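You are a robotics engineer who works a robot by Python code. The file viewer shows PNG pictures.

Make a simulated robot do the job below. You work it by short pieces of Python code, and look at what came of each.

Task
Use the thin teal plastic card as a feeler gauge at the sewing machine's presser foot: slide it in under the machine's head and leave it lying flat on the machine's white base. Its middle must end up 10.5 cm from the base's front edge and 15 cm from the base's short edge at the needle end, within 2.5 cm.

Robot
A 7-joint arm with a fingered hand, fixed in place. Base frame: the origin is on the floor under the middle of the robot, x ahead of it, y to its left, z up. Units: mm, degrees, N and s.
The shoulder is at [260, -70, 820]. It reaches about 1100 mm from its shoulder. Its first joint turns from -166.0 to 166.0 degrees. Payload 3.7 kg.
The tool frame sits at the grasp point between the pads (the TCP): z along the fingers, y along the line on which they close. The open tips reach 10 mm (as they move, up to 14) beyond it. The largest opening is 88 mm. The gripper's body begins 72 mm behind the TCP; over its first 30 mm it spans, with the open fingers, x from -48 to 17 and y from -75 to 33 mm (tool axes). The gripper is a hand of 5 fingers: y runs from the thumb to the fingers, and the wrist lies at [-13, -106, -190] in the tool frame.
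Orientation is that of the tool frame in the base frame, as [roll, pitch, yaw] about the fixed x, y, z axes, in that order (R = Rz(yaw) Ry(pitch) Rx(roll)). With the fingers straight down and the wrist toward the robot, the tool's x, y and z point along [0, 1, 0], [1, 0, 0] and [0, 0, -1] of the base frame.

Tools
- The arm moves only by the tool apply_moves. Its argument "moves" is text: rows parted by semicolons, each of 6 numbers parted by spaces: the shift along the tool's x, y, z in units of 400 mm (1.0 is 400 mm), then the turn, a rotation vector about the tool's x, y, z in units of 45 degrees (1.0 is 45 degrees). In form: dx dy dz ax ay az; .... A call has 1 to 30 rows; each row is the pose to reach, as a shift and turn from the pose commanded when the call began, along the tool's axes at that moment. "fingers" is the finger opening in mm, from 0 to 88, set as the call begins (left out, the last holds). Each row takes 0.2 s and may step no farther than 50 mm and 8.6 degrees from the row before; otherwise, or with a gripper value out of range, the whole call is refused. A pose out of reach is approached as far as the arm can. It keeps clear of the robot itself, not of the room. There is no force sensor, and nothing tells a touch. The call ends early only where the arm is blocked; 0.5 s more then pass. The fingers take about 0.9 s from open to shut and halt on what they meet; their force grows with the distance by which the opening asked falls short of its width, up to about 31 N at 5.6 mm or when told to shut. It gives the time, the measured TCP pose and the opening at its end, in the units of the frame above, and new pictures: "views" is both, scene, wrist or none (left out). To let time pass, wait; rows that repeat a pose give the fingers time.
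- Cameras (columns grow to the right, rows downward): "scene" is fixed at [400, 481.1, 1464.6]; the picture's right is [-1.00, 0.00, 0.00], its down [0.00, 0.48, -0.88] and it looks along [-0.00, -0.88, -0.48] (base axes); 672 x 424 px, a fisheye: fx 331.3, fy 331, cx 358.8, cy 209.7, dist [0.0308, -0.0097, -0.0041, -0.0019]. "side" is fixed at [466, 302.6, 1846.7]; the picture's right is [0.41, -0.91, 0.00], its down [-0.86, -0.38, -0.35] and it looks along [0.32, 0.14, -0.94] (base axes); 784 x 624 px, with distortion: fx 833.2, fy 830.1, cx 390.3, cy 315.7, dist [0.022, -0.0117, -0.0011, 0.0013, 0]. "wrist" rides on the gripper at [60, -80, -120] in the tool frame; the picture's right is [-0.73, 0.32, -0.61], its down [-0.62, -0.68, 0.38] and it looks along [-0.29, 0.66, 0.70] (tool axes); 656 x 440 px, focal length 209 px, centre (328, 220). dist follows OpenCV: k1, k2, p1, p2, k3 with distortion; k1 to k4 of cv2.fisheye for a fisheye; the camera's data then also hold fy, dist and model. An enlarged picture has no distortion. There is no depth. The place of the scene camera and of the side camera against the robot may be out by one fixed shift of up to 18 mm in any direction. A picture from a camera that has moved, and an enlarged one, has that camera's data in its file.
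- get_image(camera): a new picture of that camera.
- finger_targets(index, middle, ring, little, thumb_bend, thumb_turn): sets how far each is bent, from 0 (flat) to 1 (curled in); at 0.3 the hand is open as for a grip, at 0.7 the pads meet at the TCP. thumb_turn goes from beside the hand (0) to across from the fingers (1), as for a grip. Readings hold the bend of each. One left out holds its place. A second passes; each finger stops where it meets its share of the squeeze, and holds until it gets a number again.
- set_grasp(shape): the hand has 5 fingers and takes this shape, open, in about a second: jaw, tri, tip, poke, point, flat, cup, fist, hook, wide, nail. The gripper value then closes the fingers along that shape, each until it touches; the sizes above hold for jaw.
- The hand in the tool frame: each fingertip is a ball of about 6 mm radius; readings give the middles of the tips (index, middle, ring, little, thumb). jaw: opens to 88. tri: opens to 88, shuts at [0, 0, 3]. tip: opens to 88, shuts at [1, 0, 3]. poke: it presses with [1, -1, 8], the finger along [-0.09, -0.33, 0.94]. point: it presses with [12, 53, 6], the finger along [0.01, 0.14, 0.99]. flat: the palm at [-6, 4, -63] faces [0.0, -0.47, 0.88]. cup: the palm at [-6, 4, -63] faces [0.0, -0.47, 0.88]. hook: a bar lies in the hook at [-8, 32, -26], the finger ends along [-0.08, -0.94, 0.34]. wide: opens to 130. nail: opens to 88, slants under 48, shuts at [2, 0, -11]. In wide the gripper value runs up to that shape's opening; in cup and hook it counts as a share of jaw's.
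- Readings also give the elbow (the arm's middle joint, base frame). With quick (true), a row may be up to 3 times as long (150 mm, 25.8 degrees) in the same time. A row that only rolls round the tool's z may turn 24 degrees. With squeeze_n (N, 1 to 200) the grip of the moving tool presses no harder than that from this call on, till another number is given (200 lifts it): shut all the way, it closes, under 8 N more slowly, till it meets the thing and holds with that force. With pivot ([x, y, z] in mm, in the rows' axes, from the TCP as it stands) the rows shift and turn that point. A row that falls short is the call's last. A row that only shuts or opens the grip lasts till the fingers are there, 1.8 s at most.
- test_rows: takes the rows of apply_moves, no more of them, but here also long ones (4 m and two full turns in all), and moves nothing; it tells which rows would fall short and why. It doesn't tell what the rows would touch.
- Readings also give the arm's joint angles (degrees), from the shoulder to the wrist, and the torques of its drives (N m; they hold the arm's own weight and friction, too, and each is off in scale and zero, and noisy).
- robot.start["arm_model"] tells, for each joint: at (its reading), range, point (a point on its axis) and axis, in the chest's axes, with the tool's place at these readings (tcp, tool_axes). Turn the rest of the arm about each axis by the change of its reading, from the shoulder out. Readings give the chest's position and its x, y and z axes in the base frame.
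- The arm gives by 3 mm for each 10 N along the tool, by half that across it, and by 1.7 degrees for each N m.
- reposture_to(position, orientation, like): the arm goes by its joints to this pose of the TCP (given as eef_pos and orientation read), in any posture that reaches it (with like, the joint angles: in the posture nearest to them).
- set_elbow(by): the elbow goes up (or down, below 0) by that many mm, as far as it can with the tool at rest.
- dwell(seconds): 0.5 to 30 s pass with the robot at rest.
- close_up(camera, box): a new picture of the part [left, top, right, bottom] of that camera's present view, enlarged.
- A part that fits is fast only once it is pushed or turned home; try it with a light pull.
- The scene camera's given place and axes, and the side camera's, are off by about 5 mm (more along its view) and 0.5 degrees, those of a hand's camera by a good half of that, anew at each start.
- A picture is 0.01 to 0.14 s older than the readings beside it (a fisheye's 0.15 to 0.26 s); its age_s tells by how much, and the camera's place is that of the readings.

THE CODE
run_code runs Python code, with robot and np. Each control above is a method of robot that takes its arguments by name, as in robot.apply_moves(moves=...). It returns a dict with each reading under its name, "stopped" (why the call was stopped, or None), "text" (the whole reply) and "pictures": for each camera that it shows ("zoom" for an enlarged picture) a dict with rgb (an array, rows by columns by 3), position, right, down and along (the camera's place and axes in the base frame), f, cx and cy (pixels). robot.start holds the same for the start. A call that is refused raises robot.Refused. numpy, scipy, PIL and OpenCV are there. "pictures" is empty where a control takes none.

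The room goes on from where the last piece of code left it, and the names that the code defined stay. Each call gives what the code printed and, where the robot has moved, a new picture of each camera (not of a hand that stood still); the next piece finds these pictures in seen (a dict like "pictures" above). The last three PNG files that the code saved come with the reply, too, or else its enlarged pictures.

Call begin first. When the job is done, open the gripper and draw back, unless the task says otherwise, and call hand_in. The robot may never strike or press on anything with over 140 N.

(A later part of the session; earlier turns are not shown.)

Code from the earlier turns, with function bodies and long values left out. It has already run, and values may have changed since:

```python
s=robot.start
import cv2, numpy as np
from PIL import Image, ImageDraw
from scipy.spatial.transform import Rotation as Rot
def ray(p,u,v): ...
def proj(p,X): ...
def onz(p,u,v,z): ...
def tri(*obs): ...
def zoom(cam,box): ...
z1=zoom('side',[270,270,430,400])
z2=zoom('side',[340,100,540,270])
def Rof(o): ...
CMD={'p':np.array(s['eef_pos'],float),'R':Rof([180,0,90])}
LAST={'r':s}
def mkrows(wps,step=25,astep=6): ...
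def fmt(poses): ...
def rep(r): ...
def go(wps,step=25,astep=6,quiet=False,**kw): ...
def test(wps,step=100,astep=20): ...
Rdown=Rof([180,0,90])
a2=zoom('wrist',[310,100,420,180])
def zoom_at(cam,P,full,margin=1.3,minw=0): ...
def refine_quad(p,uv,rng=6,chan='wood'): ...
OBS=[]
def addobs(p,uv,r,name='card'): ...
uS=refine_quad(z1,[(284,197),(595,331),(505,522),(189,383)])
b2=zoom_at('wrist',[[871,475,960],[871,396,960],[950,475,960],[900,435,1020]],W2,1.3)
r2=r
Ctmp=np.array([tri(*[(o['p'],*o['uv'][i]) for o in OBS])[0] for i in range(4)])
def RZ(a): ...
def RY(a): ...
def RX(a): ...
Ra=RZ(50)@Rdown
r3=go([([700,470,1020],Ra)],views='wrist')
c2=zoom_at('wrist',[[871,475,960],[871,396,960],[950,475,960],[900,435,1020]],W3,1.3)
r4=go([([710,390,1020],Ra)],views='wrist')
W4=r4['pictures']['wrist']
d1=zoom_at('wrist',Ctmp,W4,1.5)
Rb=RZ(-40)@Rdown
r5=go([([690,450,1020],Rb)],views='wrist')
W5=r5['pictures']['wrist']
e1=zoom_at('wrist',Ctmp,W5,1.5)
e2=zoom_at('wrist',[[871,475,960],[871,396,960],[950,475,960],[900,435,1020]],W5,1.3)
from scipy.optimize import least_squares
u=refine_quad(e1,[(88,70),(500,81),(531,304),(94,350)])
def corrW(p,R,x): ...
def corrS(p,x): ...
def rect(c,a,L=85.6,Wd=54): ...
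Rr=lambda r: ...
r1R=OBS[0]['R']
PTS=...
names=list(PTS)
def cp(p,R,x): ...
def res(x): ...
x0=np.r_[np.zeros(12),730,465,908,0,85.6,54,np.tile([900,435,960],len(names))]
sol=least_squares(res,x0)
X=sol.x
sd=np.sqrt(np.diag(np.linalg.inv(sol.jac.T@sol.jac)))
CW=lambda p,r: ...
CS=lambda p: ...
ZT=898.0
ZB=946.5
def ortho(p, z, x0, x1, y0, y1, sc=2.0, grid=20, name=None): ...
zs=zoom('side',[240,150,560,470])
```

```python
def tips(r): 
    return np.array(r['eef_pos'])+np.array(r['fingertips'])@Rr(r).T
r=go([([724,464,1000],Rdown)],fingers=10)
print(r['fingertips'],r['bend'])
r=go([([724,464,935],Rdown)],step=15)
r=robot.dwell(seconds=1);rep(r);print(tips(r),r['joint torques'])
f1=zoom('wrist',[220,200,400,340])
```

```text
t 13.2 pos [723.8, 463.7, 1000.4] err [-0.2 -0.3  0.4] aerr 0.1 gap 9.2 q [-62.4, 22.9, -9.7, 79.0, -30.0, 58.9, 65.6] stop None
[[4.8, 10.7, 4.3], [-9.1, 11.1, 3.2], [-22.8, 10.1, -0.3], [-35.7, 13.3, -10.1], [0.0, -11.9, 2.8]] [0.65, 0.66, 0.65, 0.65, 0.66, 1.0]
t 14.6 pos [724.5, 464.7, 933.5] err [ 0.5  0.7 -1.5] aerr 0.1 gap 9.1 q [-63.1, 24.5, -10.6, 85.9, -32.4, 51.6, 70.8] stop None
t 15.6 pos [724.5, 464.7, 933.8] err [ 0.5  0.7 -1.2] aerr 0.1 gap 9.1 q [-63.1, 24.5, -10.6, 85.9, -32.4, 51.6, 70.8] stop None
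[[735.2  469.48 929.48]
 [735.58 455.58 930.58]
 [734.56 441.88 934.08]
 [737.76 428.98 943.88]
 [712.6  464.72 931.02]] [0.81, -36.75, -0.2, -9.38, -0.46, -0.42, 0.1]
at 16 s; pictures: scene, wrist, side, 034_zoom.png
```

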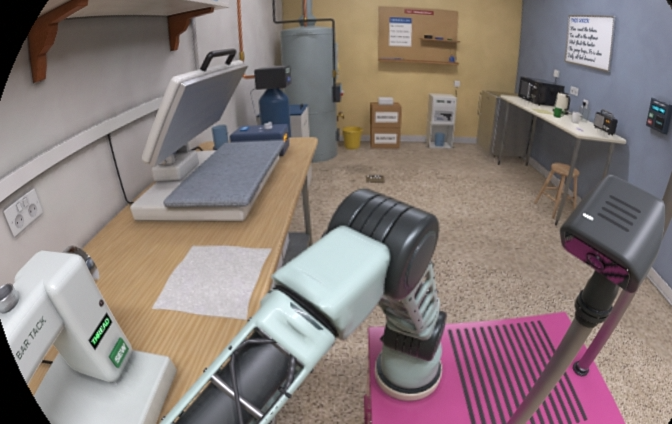

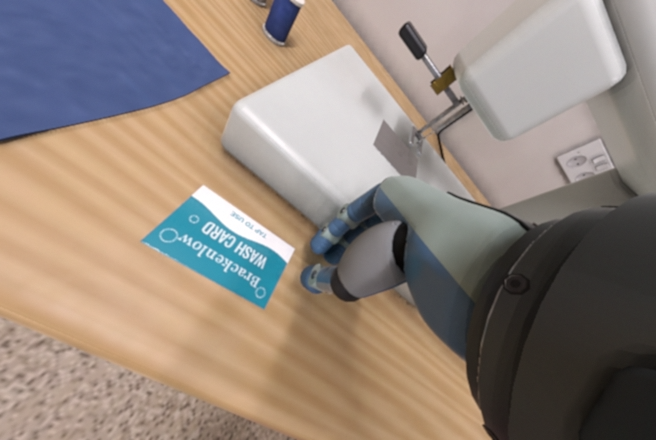

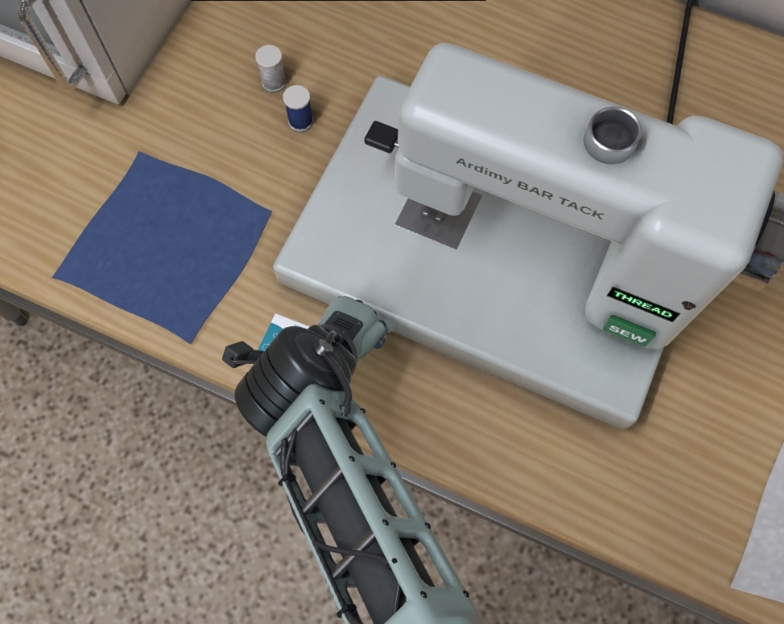

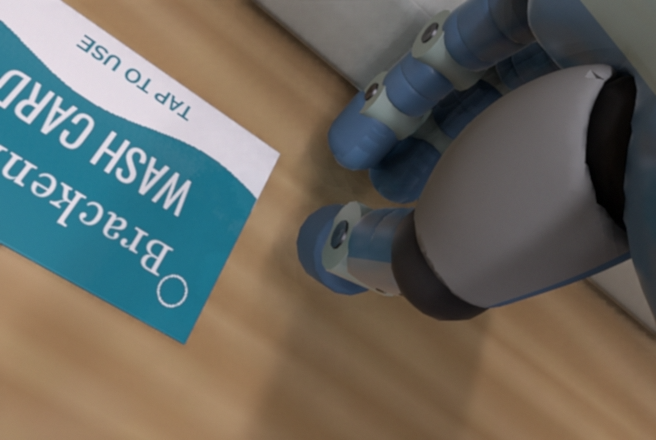

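```python
def card_fit(p,uv,z,free_z=False):
    P=np.array([onz(p,*q,z) for q in uv]); c=P.mean(0); d=(P[0]+P[1]-P[2]-P[3]); a=np.degrees(np.arctan2(d[1],d[0]))
    f=lambda x:(proj(p,rect([x[0],x[1],x[3] if free_z else z],x[2]))-uv).ravel()
    so=least_squares(f,[c[0],c[1],a,z]); return so.x,np.abs(so.fun).max(),P
r=robot.dwell(seconds=2);rep(r)
Wn=robot.get_image(camera='wrist')['pictures']['wrist']
g1=zoom('wrist',[125,175,335,316])
ortho(CW(g1,r),ZT+.5,660,800,420,620,4,grid=10,name='o1.png')
ortho(CS(robot.get_image(camera='side')['pictures']['side']),ZT+.5,660,800,420,620,4,grid=10,name='o2.png')
Image.fromarray(g1['rgb']).save('o3.png')
```

```text
t 17.6 pos [724.5, 464.7, 933.8] err [ 0.5  0.7 -1.2] aerr 0.1 gap 9.1 q [-63.1, 24.5, -10.6, 85.9, -32.4, 51.6, 70.8] stop None
at 18 s; pictures: scene, wrist, side, o1.png, o2.png, o3.png
```

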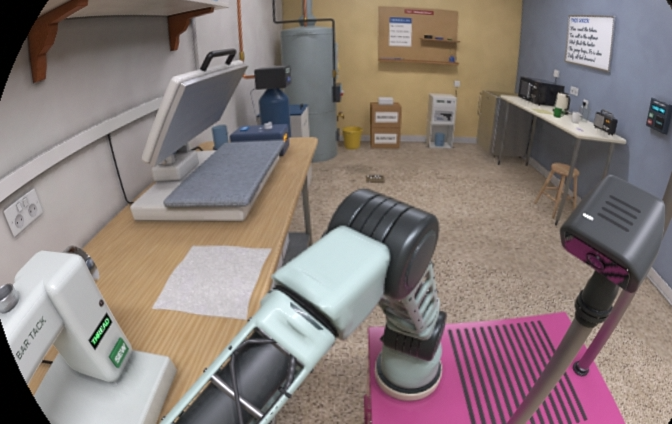

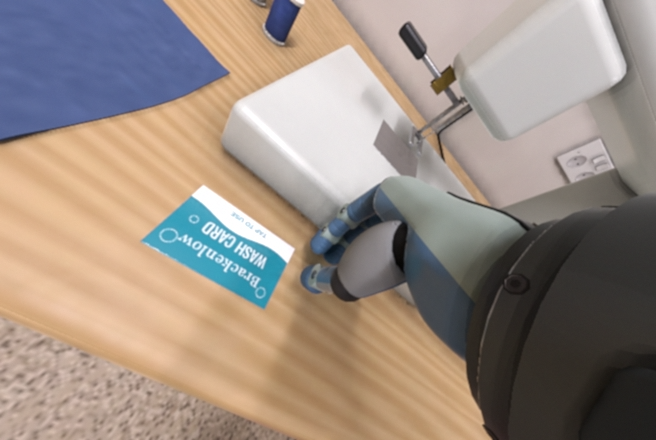

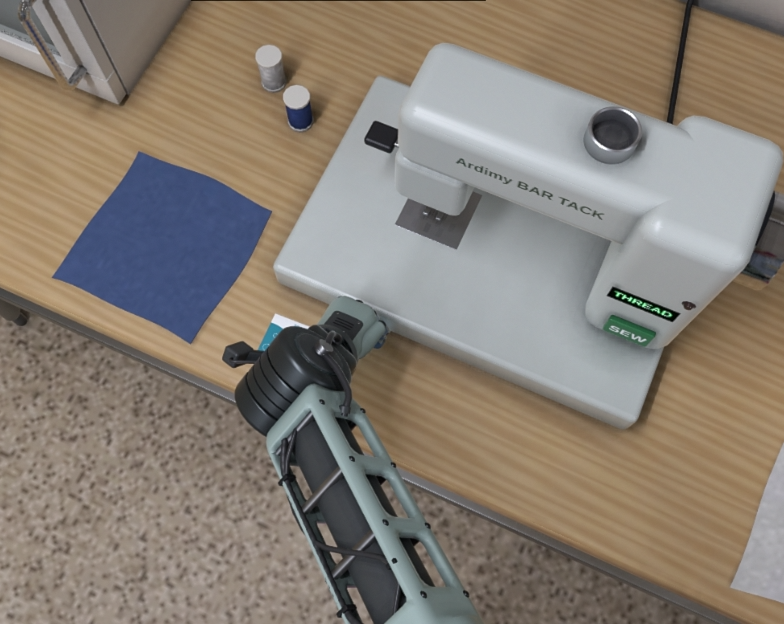

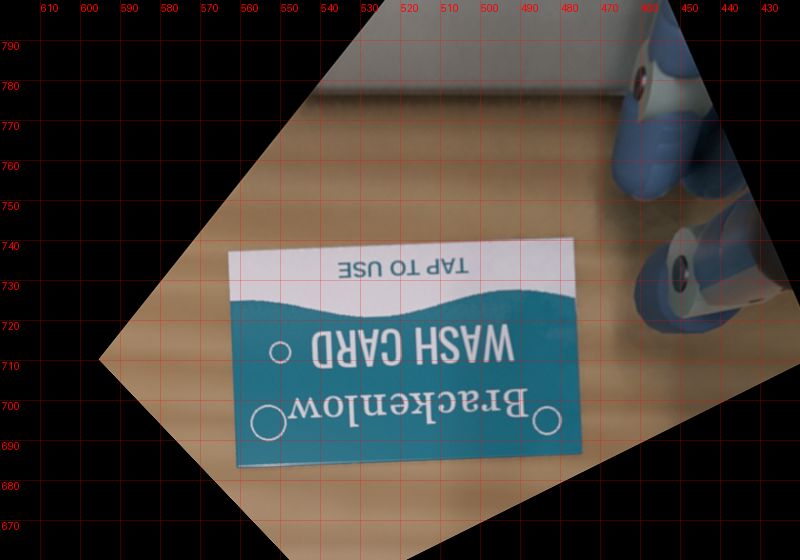

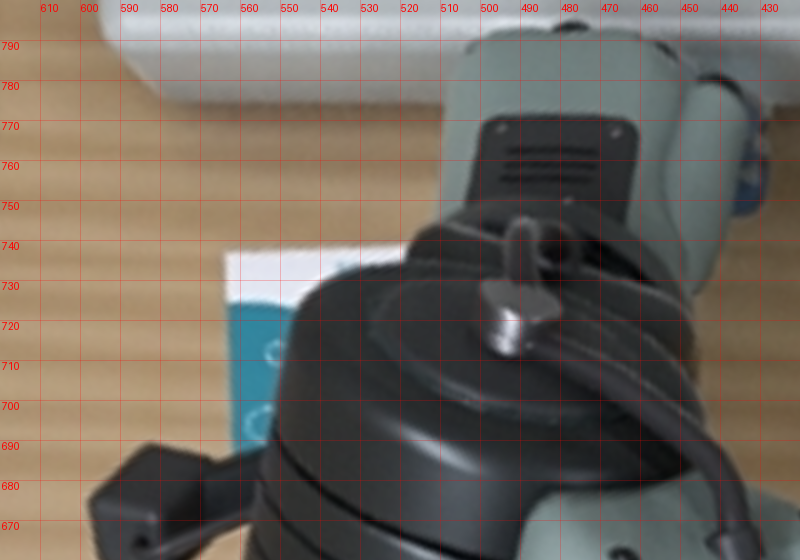

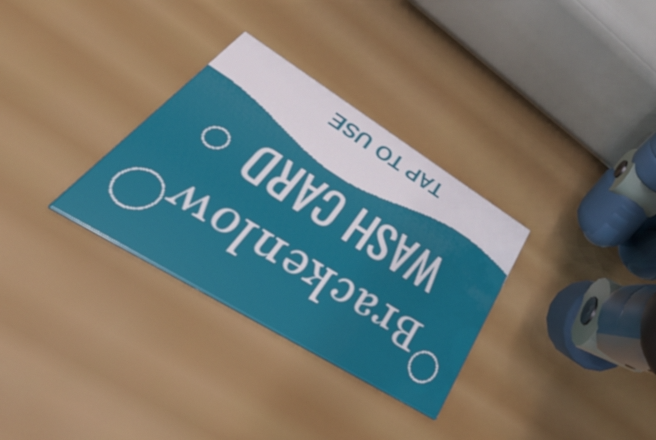

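```python
u=refine_quad(g1,[(245,32),(530,231),(436,420),(48,207)])
print(card_fit(CW(g1,r),u,ZT+.5)[:2],card_fit(CW(g1,r),u,ZT+.5,True)[:2])
AM=s['arm_model']; CH=np.array(s['chest position'])
def fk(q):
    R=np.eye(3);t=np.zeros(3);pts=[]
    for i in range(7):
        a=np.array(AM['axis'][i]);p=np.array(AM['point'][i]);pts.append(R@p+t+CH)
        Ri=Rot.from_rotvec(a/np.linalg.norm(a)*np.radians(q[i]-AM['at'][i])).as_matrix()
        t=t+R@(p-Ri@p);R=R@Ri
    return R@np.array(AM['tcp'])+t+CH,R@np.array(AM['tool_axes']).T,np.array(pts)
print(fk(r['joint angles'])[:2])
lo,hi=np.array(AM['range']).T
def ik(p,R,q0,w=0.02):
    def f(q):
        P,Rq,_=fk(q); return np.r_[P-p,np.degrees(Rot.from_matrix(R.T@Rq).as_rotvec())*5,(q-q0)*w]
    so=least_squares(f,np.clip(q0,lo+1,hi-1),bounds=(lo,hi)); return so.x,np.abs(so.fun[:6]).max()
RB=np.array([[0,-1,0],[0,0,-1],[1,0,0]],float).T
print(np.linalg.det(RB))
for p in([615,480,900],[560,480,1000],[765,430,950]):
    q,e=ik(np.array(p),RB,np.array([-70,25,-10,90,-30,70,-110.]));print(q,e,fk(q)[2][[3,5]])
```

```text
(array([711.92, 518.97,   2.35, 898.5 ]), np.float64(1.734693575600886)) (array([711.59, 518.9 ,   2.34, 899.68]), np.float64(0.1800816163052552))
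(array([722.55, 465.16, 936.06]), array([[ 0.,  1., -0.],
       [ 1., -0.,  0.],
       [ 0., -0., -1.]]))
1.0
[-85.01  25.37 -14.84 103.14 -60.76  51.89 -67.86] 0.007687277168618372 [[ 290.51  165.69 1224.55]
 [ 425.12  492.55 1005.89]]
[-86.3   18.06  -9.36  98.44 -56.36  63.91 -75.72] 0.005545496401151328 [[ 277.93  114.14 1251.05]
 [ 370.12  492.55 1105.88]]
[-73.54  24.61 -20.2   97.31 -57.19  41.87 -84.12] 0.008098741723225548 [[ 338.3   147.57 1228.14]
 [ 575.11  442.55 1055.87]]
at 18 s; pictures: none, as the robot has not moved
```

```python
R1=RZ(-44)@Rdown
r=go([([712,490,965],Rdown),([711.6,519,945],R1)],step=15,fingers=22)
ft=np.array(r['fingertips']);print(ft)
n=np.cross(ft[0]-ft[4],ft[1]-ft[4]);n=n/np.linalg.norm(n)*np.sign(n[2]);print(n)
h1=zoom('wrist',[190,170,420,340])
```

```text
t 20.6 pos [711.8, 520.2, 944.4] err [ 0.2  1.2 -0.6] aerr 0.3 gap 19.9 q [-69.2, 41.0, -17.5, 57.4, -24.9, 89.4, 100.7] stop None
[[  5.6  17.2   3.7]
 [ -8.5  16.9   3.1]
 [-23.1  16.7   0.9]
 [-35.4  19.3 -10. ]
 [  0.4 -16.9   3.3]]
[-0.04 -0.01  1.  ]
at 21 s; pictures: scene, wrist, side, 042_zoom.png
```

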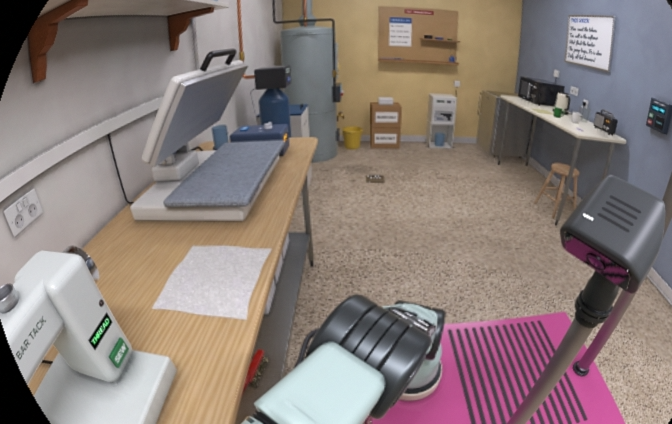

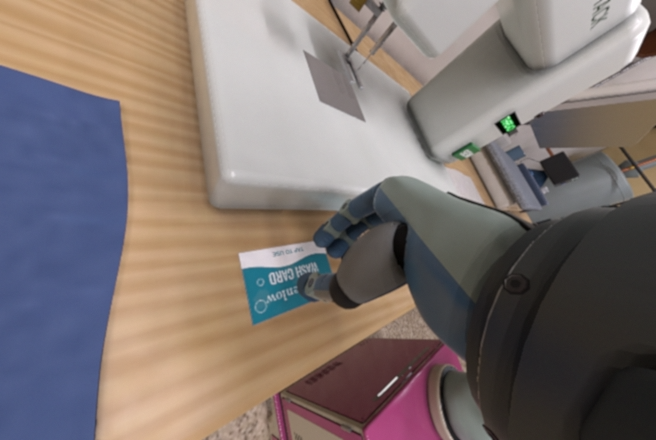

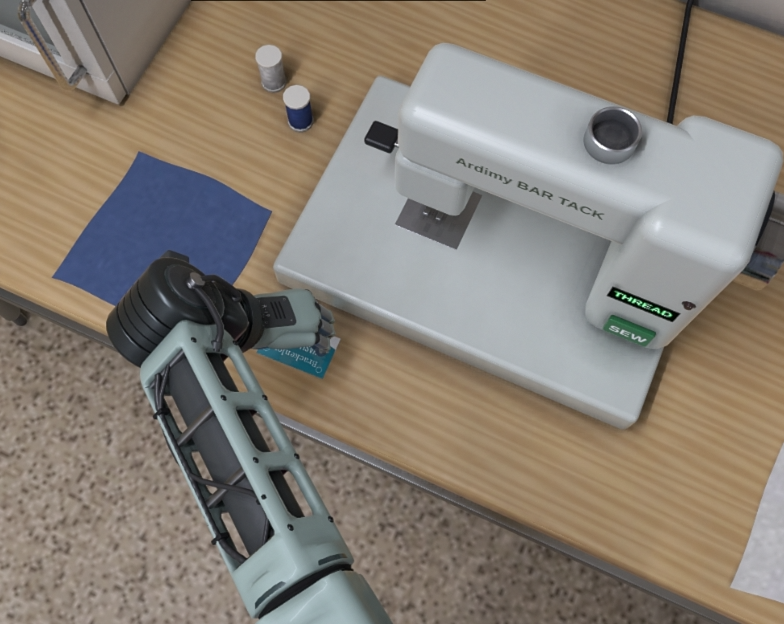

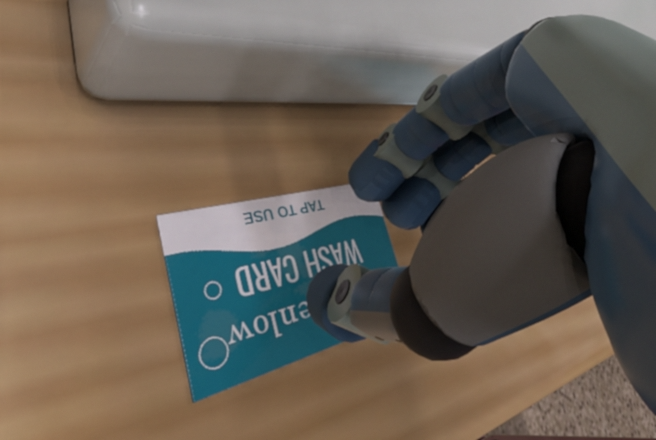

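```python
def probe(ps,R=None):
    for p in ps:
        r=go([(p,R)],quiet=True)
        print(np.array(p),'err',np.array(r['eef_pos'])-CMD['p'],'tq',r['joint torques'][1:6],'tips',[r['fingertips'][i] for i in(0,1,4)])
    return r
r=go([([711.6,519,917],R1)],step=8)
r=probe([[711.6,519,z] for z in (915,914,913,912,911,910,909,908)])
h1=zoom('wrist',[190,170,420,340])
```

```text
t 21.9 pos [712.2, 519.9, 915.9] err [ 0.6  0.9 -1.1] aerr 0.3 gap 19.9 q [-69.5, 41.3, -17.5, 60.8, -24.9, 86.1, 102.6] stop None
[711.6 519.  915. ] err [ 1.  -0.9  0.3] tq [-46.96, -1.49, -8.33, -0.62, -0.1] tips [[5.6, 17.2, 3.7], [-8.5, 16.9, 3.1], [0.4, -16.9, 3.3]]
[711.6 519.  914. ] err [1.  0.6 0.6] tq [-47.28, -1.09, -9.01, -0.66, -0.16] tips [[5.6, 17.2, 3.7], [-8.5, 16.9, 3.1], [0.4, -16.9, 3.3]]
[711.6 519.  913. ] err [1.4 0.7 0.6] tq [-48.05, -1.48, -8.98, -0.66, -0.14] tips [[5.6, 17.2, 3.7], [-8.5, 16.9, 3.1], [0.4, -16.9, 3.3]]
[711.6 519.  912. ] err [0.7 0.7 0.3] tq [-46.67, -0.89, -8.6, -0.72, -0.14] tips [[5.6, 17.2, 3.7], [-8.5, 16.9, 3.1], [0.4, -16.9, 3.3]]
[711.6 519.  911. ] err [0.7 0.7 1.2] tq [-46.94, -1.56, -9.02, -0.64, -0.06] tips [[5.6, 17.2, 3.7], [-8.5, 16.9, 3.1], [0.4, -16.9, 3.3]]
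[711.6 519.  910. ] err [0.6 1.4 1.1] tq [-45.64, -1.05, -8.53, -0.43, -0.09] tips [[5.6, 17.2, 3.7], [-8.5, 16.9, 3.1], [0.4, -16.9, 3.3]]
[711.6 519.  909. ] err [0.6 1.2 2. ] tq [-43.92, -0.68, -7.26, -0.21, -0.12] tips [[5.6, 17.2, 3.7], [-8.5, 16.9, 3.1], [0.4, -16.9, 3.3]]
[711.6 519.  908. ] err [-1.2  0.   2.4] tq [-42.13, -0.63, -6.65, 0.18, -0.07] tips [[5.2, 17.1, 2.0], [-8.5, 16.9, 3.1], [-0.5, -18.0, 3.1]]
at 25 s; pictures: scene, wrist, side, 053_zoom.png
```

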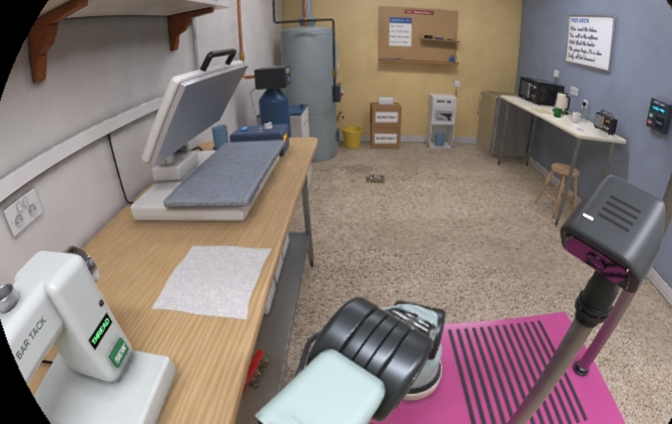

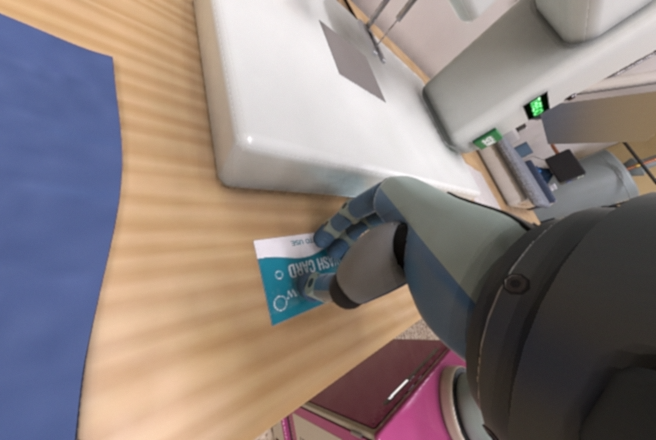

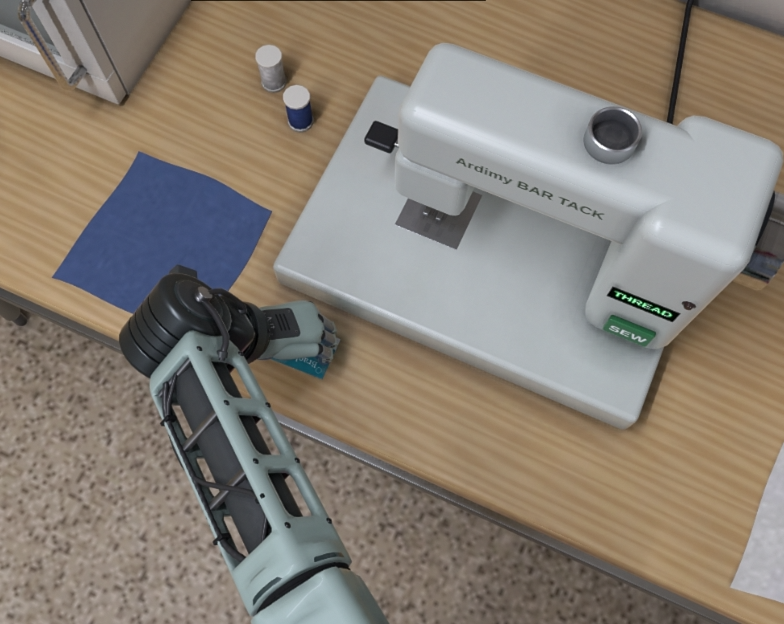

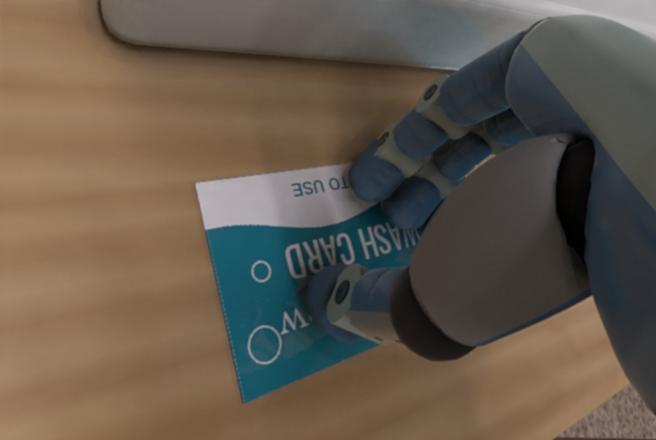

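```python
r=go([([697,490,908],RZ(-24)@Rdown)],step=6,astep=4)
print(r['fingertips'],r['joint torques'])
h1=zoom('wrist',[190,170,420,340])
ortho(CW(r['pictures'].get('wrist') or robot.get_image(camera='wrist')['pictures']['wrist'],r),900,610,790,400,600,4,grid=10,name='o1.png')
```

```text
t 27.1 pos [696.8, 490.3, 910.6] err [-0.2  0.3  2.6] aerr 0.0 gap 21.1 q [-70.3, 31.5, -15.2, 78.6, -31.2, 68.1, 92.9] stop None
[[4.6, 18.1, 2.4], [-8.5, 16.9, 3.1], [-23.1, 16.7, 0.9], [-35.4, 19.3, -10.0], [0.7, -15.3, 1.6]] [0.56, -36.6, -0.11, -6.84, 0.22, -0.02, 0.05]
at 27 s; pictures: scene, wrist, side, o1.png
```

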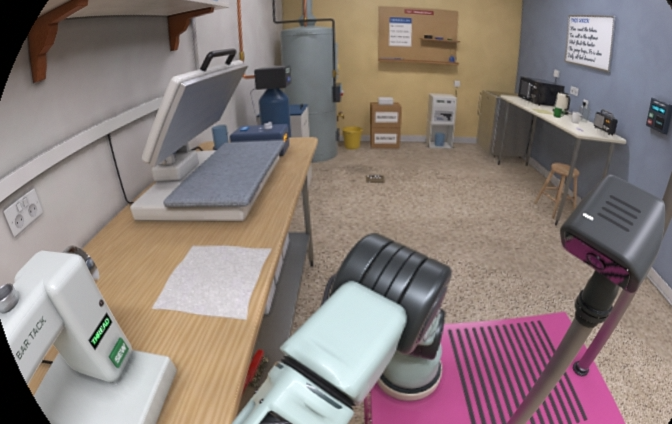

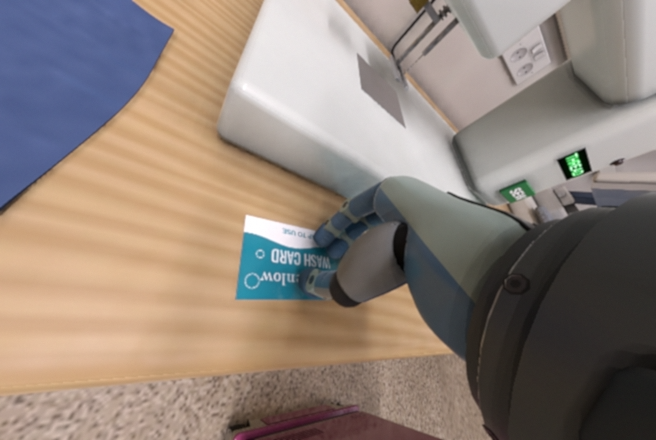

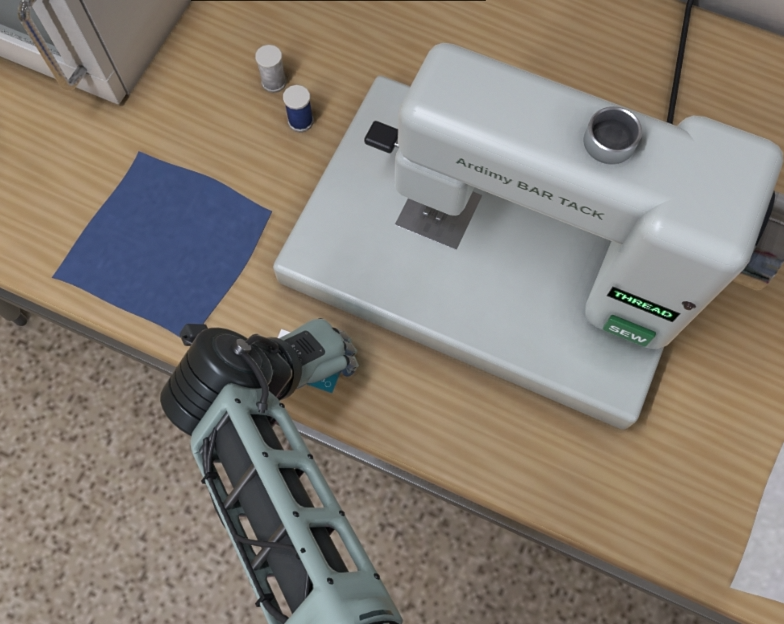

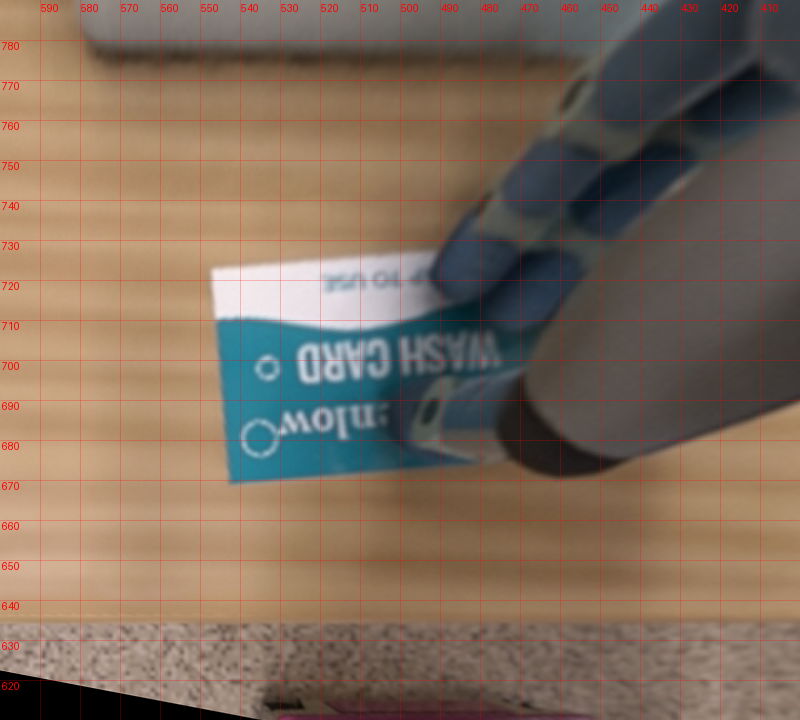

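```python
def look(z=900.5,box=(600,790,400,600),name='o1.png',zb=(190,150,440,350),sc=4):
    r=LAST['r']; p=CW(zoom('wrist',list(zb)),r)
    ortho(p,z,*box,sc,grid=10,name=name); return p
r=go([([697,490,922],None)],step=8)
r=go([([712,503,922],Rdown)],step=10,fingers=3)
print(r['fingertips'])
r=go([([712,503,912],Rdown)],step=5)
r=probe([[712,503,z] for z in (910,909,908)])
p=look(name='o1.png')
r=go([([687,503,908],Rdown)],step=4)
print(r['fingertips'],r['joint torques'])
p=look(name='o2.png')
```

```text
t 28.0 pos [697.3, 490.0, 922.2] err [0.3 0.  0.2] aerr 0.1 gap 24.2 q [-70.2, 31.1, -15.1, 77.5, -31.1, 69.4, 92.0] stop None
t 29.3 pos [711.6, 502.9, 922.8] err [-0.4 -0.1  0.8] aerr 0.1 gap 5.1 q [-65.1, 28.0, -9.9, 82.1, -33.0, 53.2, 73.3] stop None
[[5.2, 6.0, 1.9], [-9.1, 3.4, 1.4], [-23.0, 8.4, 1.0], [-36.3, 8.9, -9.7], [-0.4, -1.5, -1.2]]
t 30.1 pos [710.7, 503.7, 913.0] err [-1.3  0.7  1. ] aerr 0.1 gap 2.6 q [-65.2, 28.3, -10.1, 82.8, -33.2, 52.4, 74.1] stop None
[712 503 910] err [-0.4  0.1  0.2] tq [-39.81, -0.06, -9.46, -0.44, -0.31] tips [[5.7, 6.8, 3.7], [-10.0, 6.8, 3.1], [0.2, -9.0, 2.6]]
[712 503 909] err [-0.6  0.5  1.1] tq [-39.5, -0.84, -8.14, -0.46, -0.39] tips [[5.7, 6.8, 3.7], [-10.0, 6.8, 3.1], [-0.1, -8.2, 1.8]]
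[712 503 908] err [0.  1.4 2.9] tq [-36.72, -0.2, -8.66, -0.13, -0.26] tips [[5.7, 6.8, 3.7], [-10.0, 6.8, 3.1], [-0.1, -8.2, 1.8]]
t 33.7 pos [687.7, 503.9, 911.3] err [0.7 0.9 3.3] aerr 0.2 gap 3.5 q [-67.4, 27.0, -10.3, 85.3, -34.2, 52.6, 76.6] stop None
[[5.7, 6.8, 3.7], [-8.9, 8.3, 3.2], [-23.0, 8.4, 1.0], [-36.3, 8.9, -9.7], [-0.2, -8.4, 3.1]] [0.96, -35.37, -0.04, -7.54, -0.03, -0.09, 0.13]
at 34 s; pictures: scene, wrist, side, o1.png, o2.png
```

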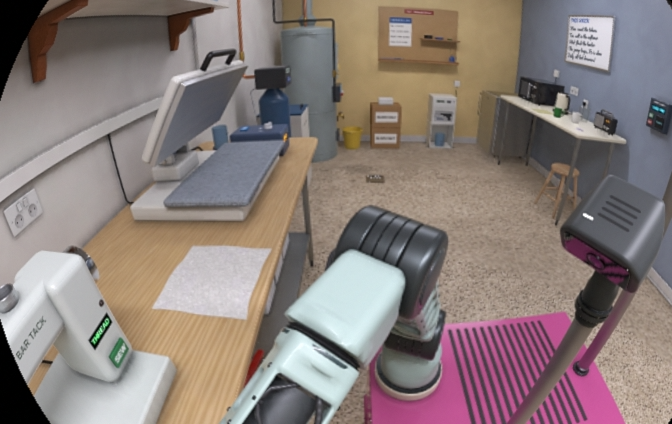

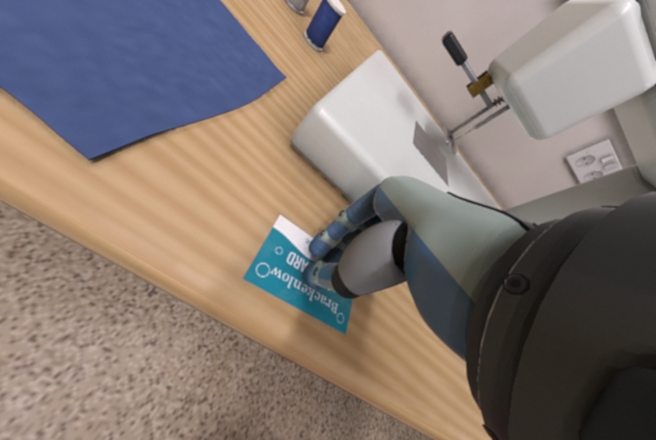

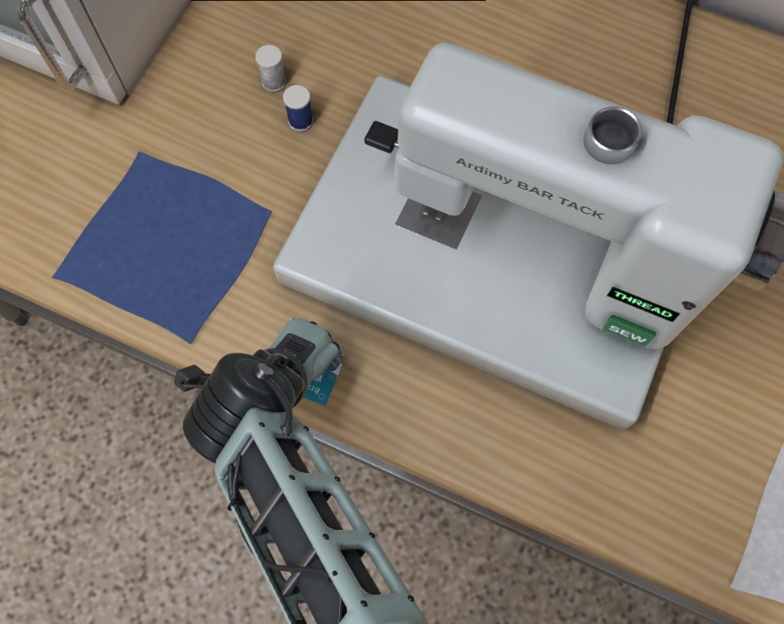

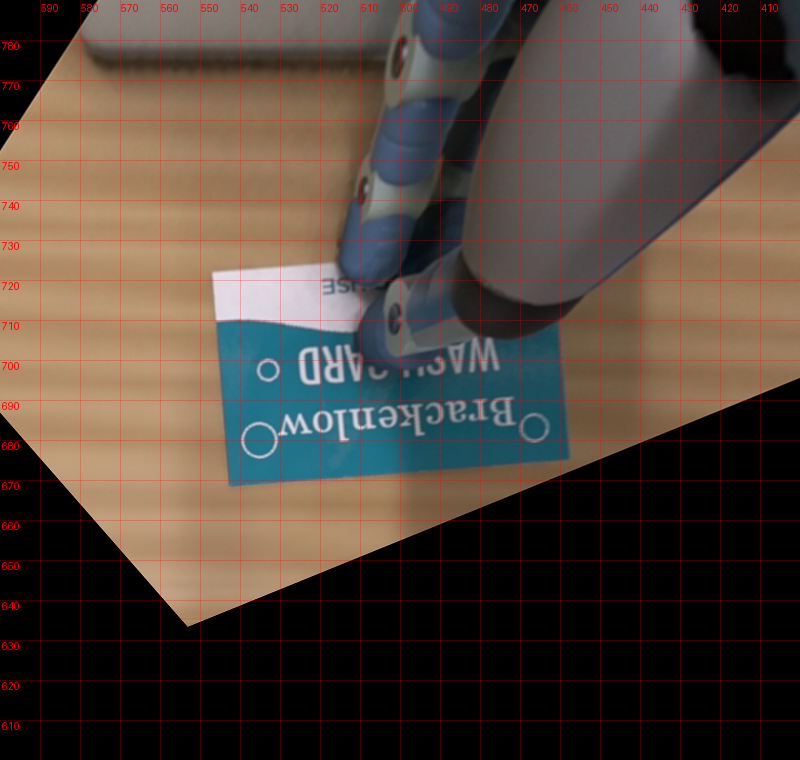

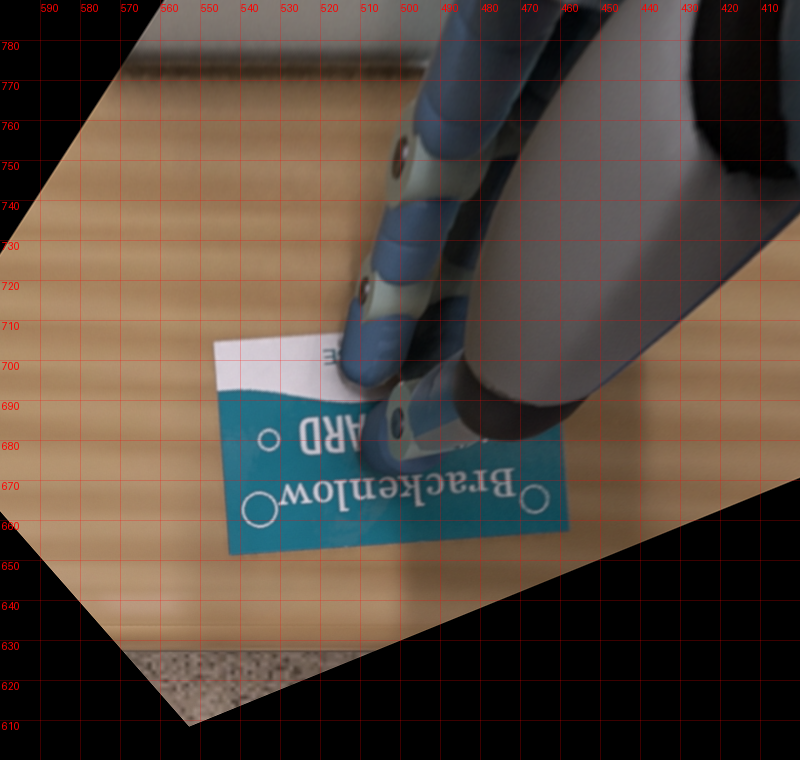

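```python
# template of the card face from an earlier sharp view
def rectify(p,c,a,z,sc=4,m=0):
    xs=np.arange(27+m,-27-m,-1/sc)-.5/sc; ys=np.arange(42.8+m,-42.8-m,-1/sc)-.5/sc
    G=np.stack(np.meshgrid(xs,ys,indexing='ij'),-1).reshape(-1,2)
    P=np.c_[G,np.zeros(len(G))]@RZ(a).T+[c[0],c[1],z]
    uv=proj(p,P).reshape(len(xs),len(ys),2).astype(np.float32)
    return cv2.remap(np.ascontiguousarray(p['rgb']),uv[...,0],uv[...,1],cv2.INTER_CUBIC)
u=refine_quad(g1,[(245,32),(530,231),(436,420),(48,207)])
H=cv2.getPerspectiveTransform(np.float32(u),np.float32([[-.5,-.5],[341.9,-.5],[341.9,215.5],[-.5,215.5]]))
TPL=cv2.warpPerspective(g1['rgb'],H,(342,216),flags=cv2.INTER_CUBIC)
sift=cv2.SIFT_create(contrastThreshold=0.02)
kT,dT=sift.detectAndCompute(TPL[...,0],None)
def track(p,c,a,z):
    m=25; im=rectify(p,c,a,z,4,m)
    k,d=sift.detectAndCompute(im[...,0],None)
    ms=[x for x,y in cv2.BFMatcher().knnMatch(dT,d,k=2) if x.distance<.8*y.distance]
    A=np.float32([kT[x.queryIdx].pt for x in ms]);B=np.float32([k[x.trainIdx].pt for x in ms])
    M,inl=cv2.estimateAffinePartial2D(A,B,ransacReprojThreshold=2.5)
    cc=M@[170.7,107.5,1]
    loc=np.array([27+m-(cc[1]+.5)/4,42.8+m-(cc[0]+.5)/4,0])
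    C=RZ(a)@loc+[c[0],c[1],z]; ang=a-np.degrees(np.arctan2(M[1,0],M[0,0]))
    print('card',C,'ang %.1f'%ang,'scale %.3f'%np.hypot(M[0,0],M[1,0]),'inl',inl.sum())
    return C,ang
C,A=track(p,[681,502],4,900.5)
def stroke(x,y,dx,dy=0,zp=908):
    go([(np.r_[CMD['p'][:2],919],None)],step=6,quiet=True)
    go([([x,y,919],None),([x,y,913],None)],step=6,quiet=True)
    go([([x,y,zp],None)],step=2,quiet=True)
    return go([([x+dx,y+dy,zp],None)],step=3)
r=stroke(C[0]+12,C[1],-26)
p=look(box=(590,750,420,600)); C,A=track(p,[662,502],4,900.5)
```

```text
card [681.13 502.06 900.5 ] ang 4.1 scale 0.995 inl 73
t 38.7 pos [666.6, 502.2, 911.3] err [-0.53  0.14  3.3 ] aerr 0.1 gap 2.7 q [-69.1, 25.5, -10.3, 87.6, -35.0, 52.9, 78.7] stop None
card [663.61 503.31 900.5 ] ang 4.0 scale 0.987 inl 66
at 39 s; pictures: scene, wrist, side, o1.png
```

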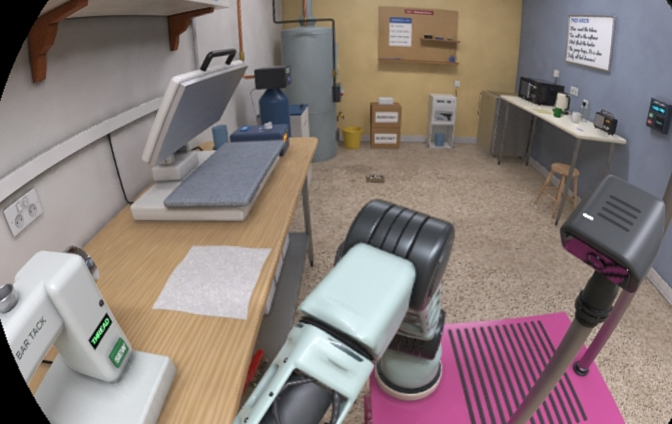

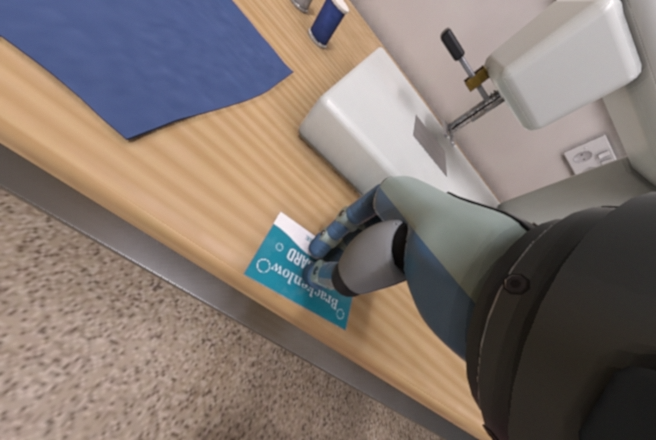

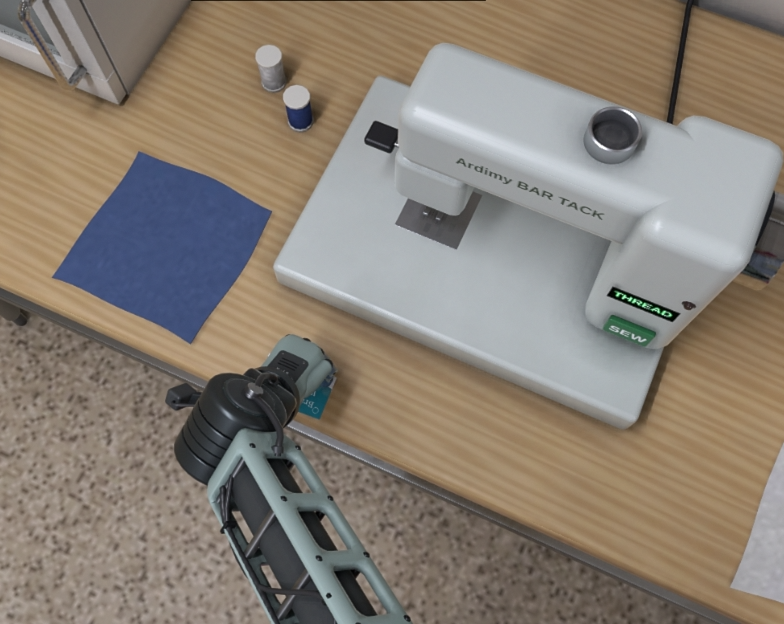

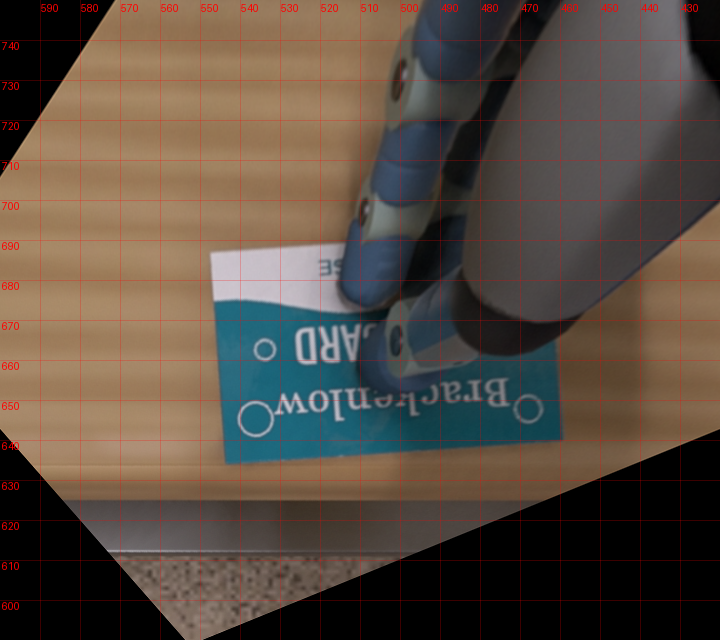

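```python
r=stroke(C[0]+13,C[1],-19)
p=look(box=(590,750,420,600)); C,A=track(p,[650,503],4,900.5)
```

```text
t 43.8 pos [656.6, 504.0, 909.9] err [-1.01  0.69  1.9 ] aerr 0.2 gap 2.9 q [-70.0, 25.2, -10.3, 88.2, -35.4, 53.2, 79.8] stop None
card [648.71 501.1  900.5 ] ang 4.6 scale 1.004 inl 83
at 44 s; pictures: scene, wrist, side, o1.png
```

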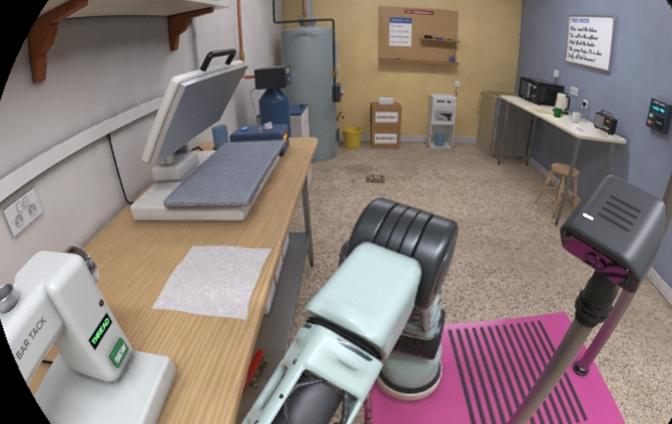

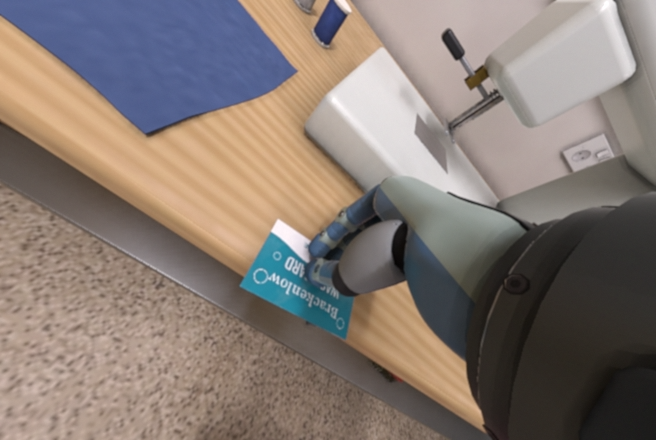

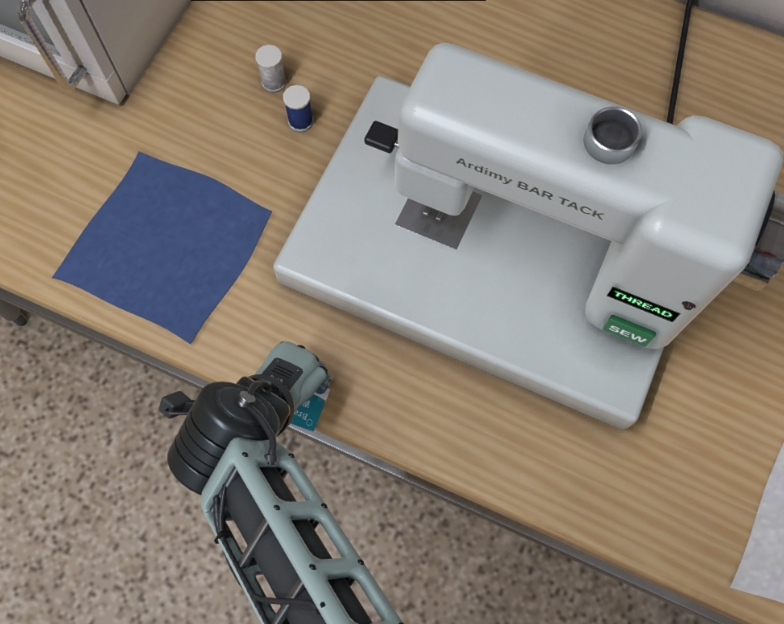

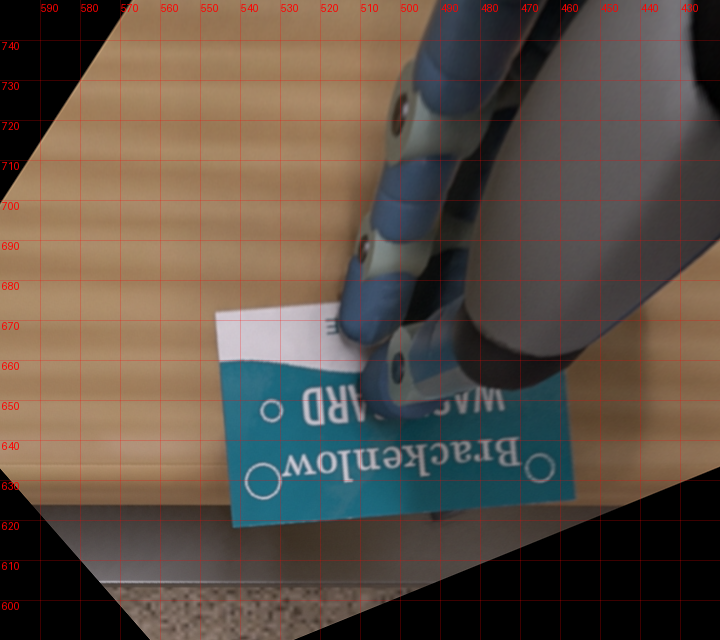

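```python
r=go([(CMD['p']+[-9,0,0],None)],step=2)
p=look(box=(590,750,420,600)); C,A=track(p,[642,502],4,900.5)
e=zoom('wrist',[170,210,290,300])
```

```text
t 45.3 pos [649.1, 504.0, 911.0] err [0.49 0.69 3.  ] aerr 0.2 gap 2.9 q [-70.7, 24.8, -10.2, 88.9, -35.6, 53.4, 80.5] stop None
card [637.11 503.16 900.5 ] ang 5.5 scale 0.993 inl 92
at 45 s; pictures: scene, wrist, side, o1.png
```

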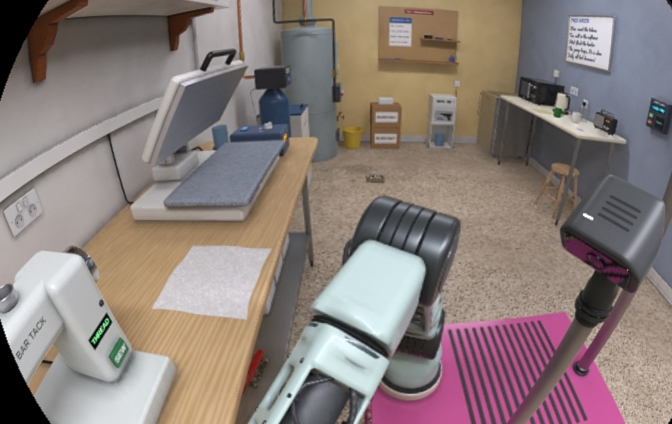

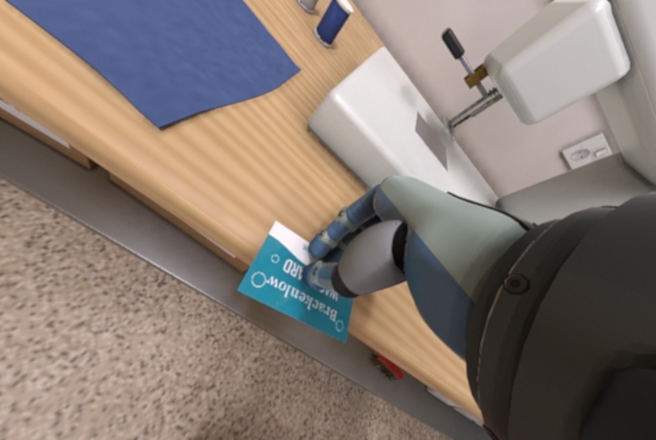

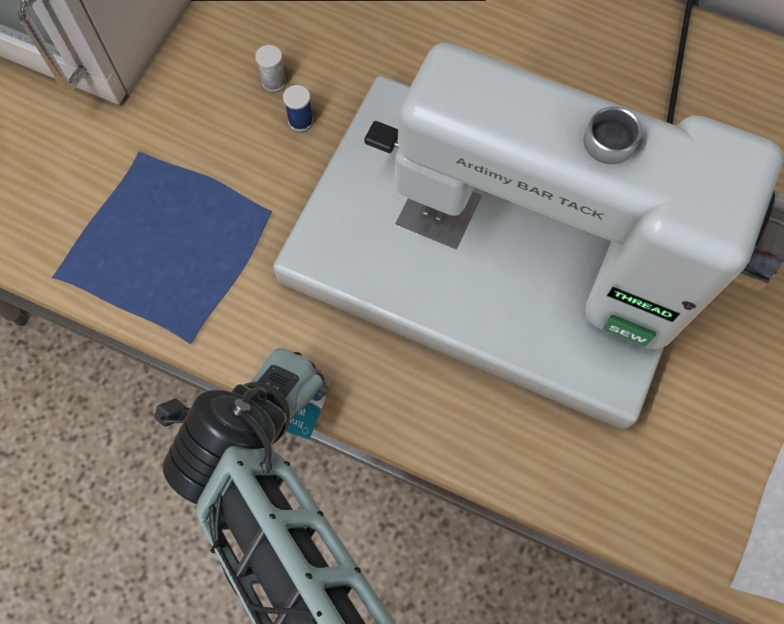

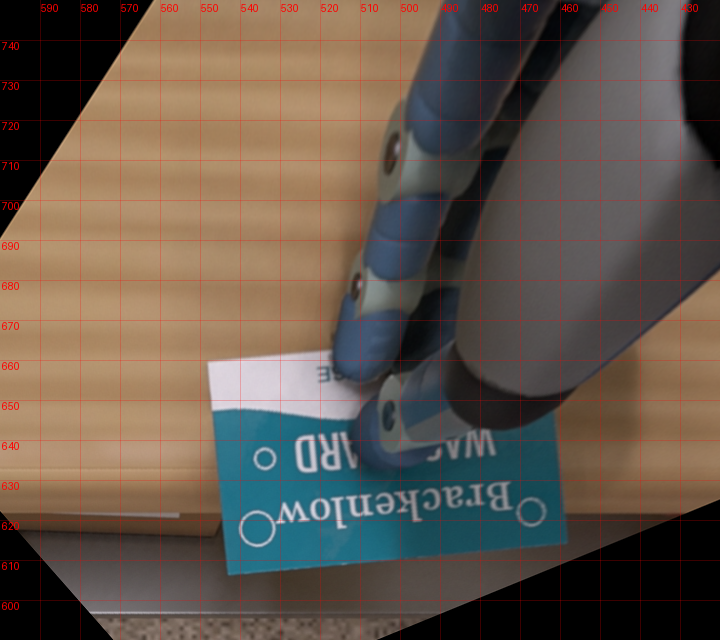

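```python
r=go([(CMD['p']+[4,0,0],None)],step=1)
p=look(box=(590,700,440,590),sc=6); C,A=track(p,[640,502],5,900.5)
e=zoom('wrist',[170,210,290,300]); Image.fromarray(e['rgb']).save('o2.png')
```

```text
t 46.7 pos [652.7, 503.6, 910.5] err [0.09 0.29 2.5 ] aerr 0.2 gap 5.4 q [-70.4, 24.9, -10.3, 88.8, -35.6, 53.1, 80.3] stop None
card [640.29 500.9  900.5 ] ang 5.3 scale 0.993 inl 84
at 47 s; pictures: scene, wrist, side, o1.png, o2.png
```

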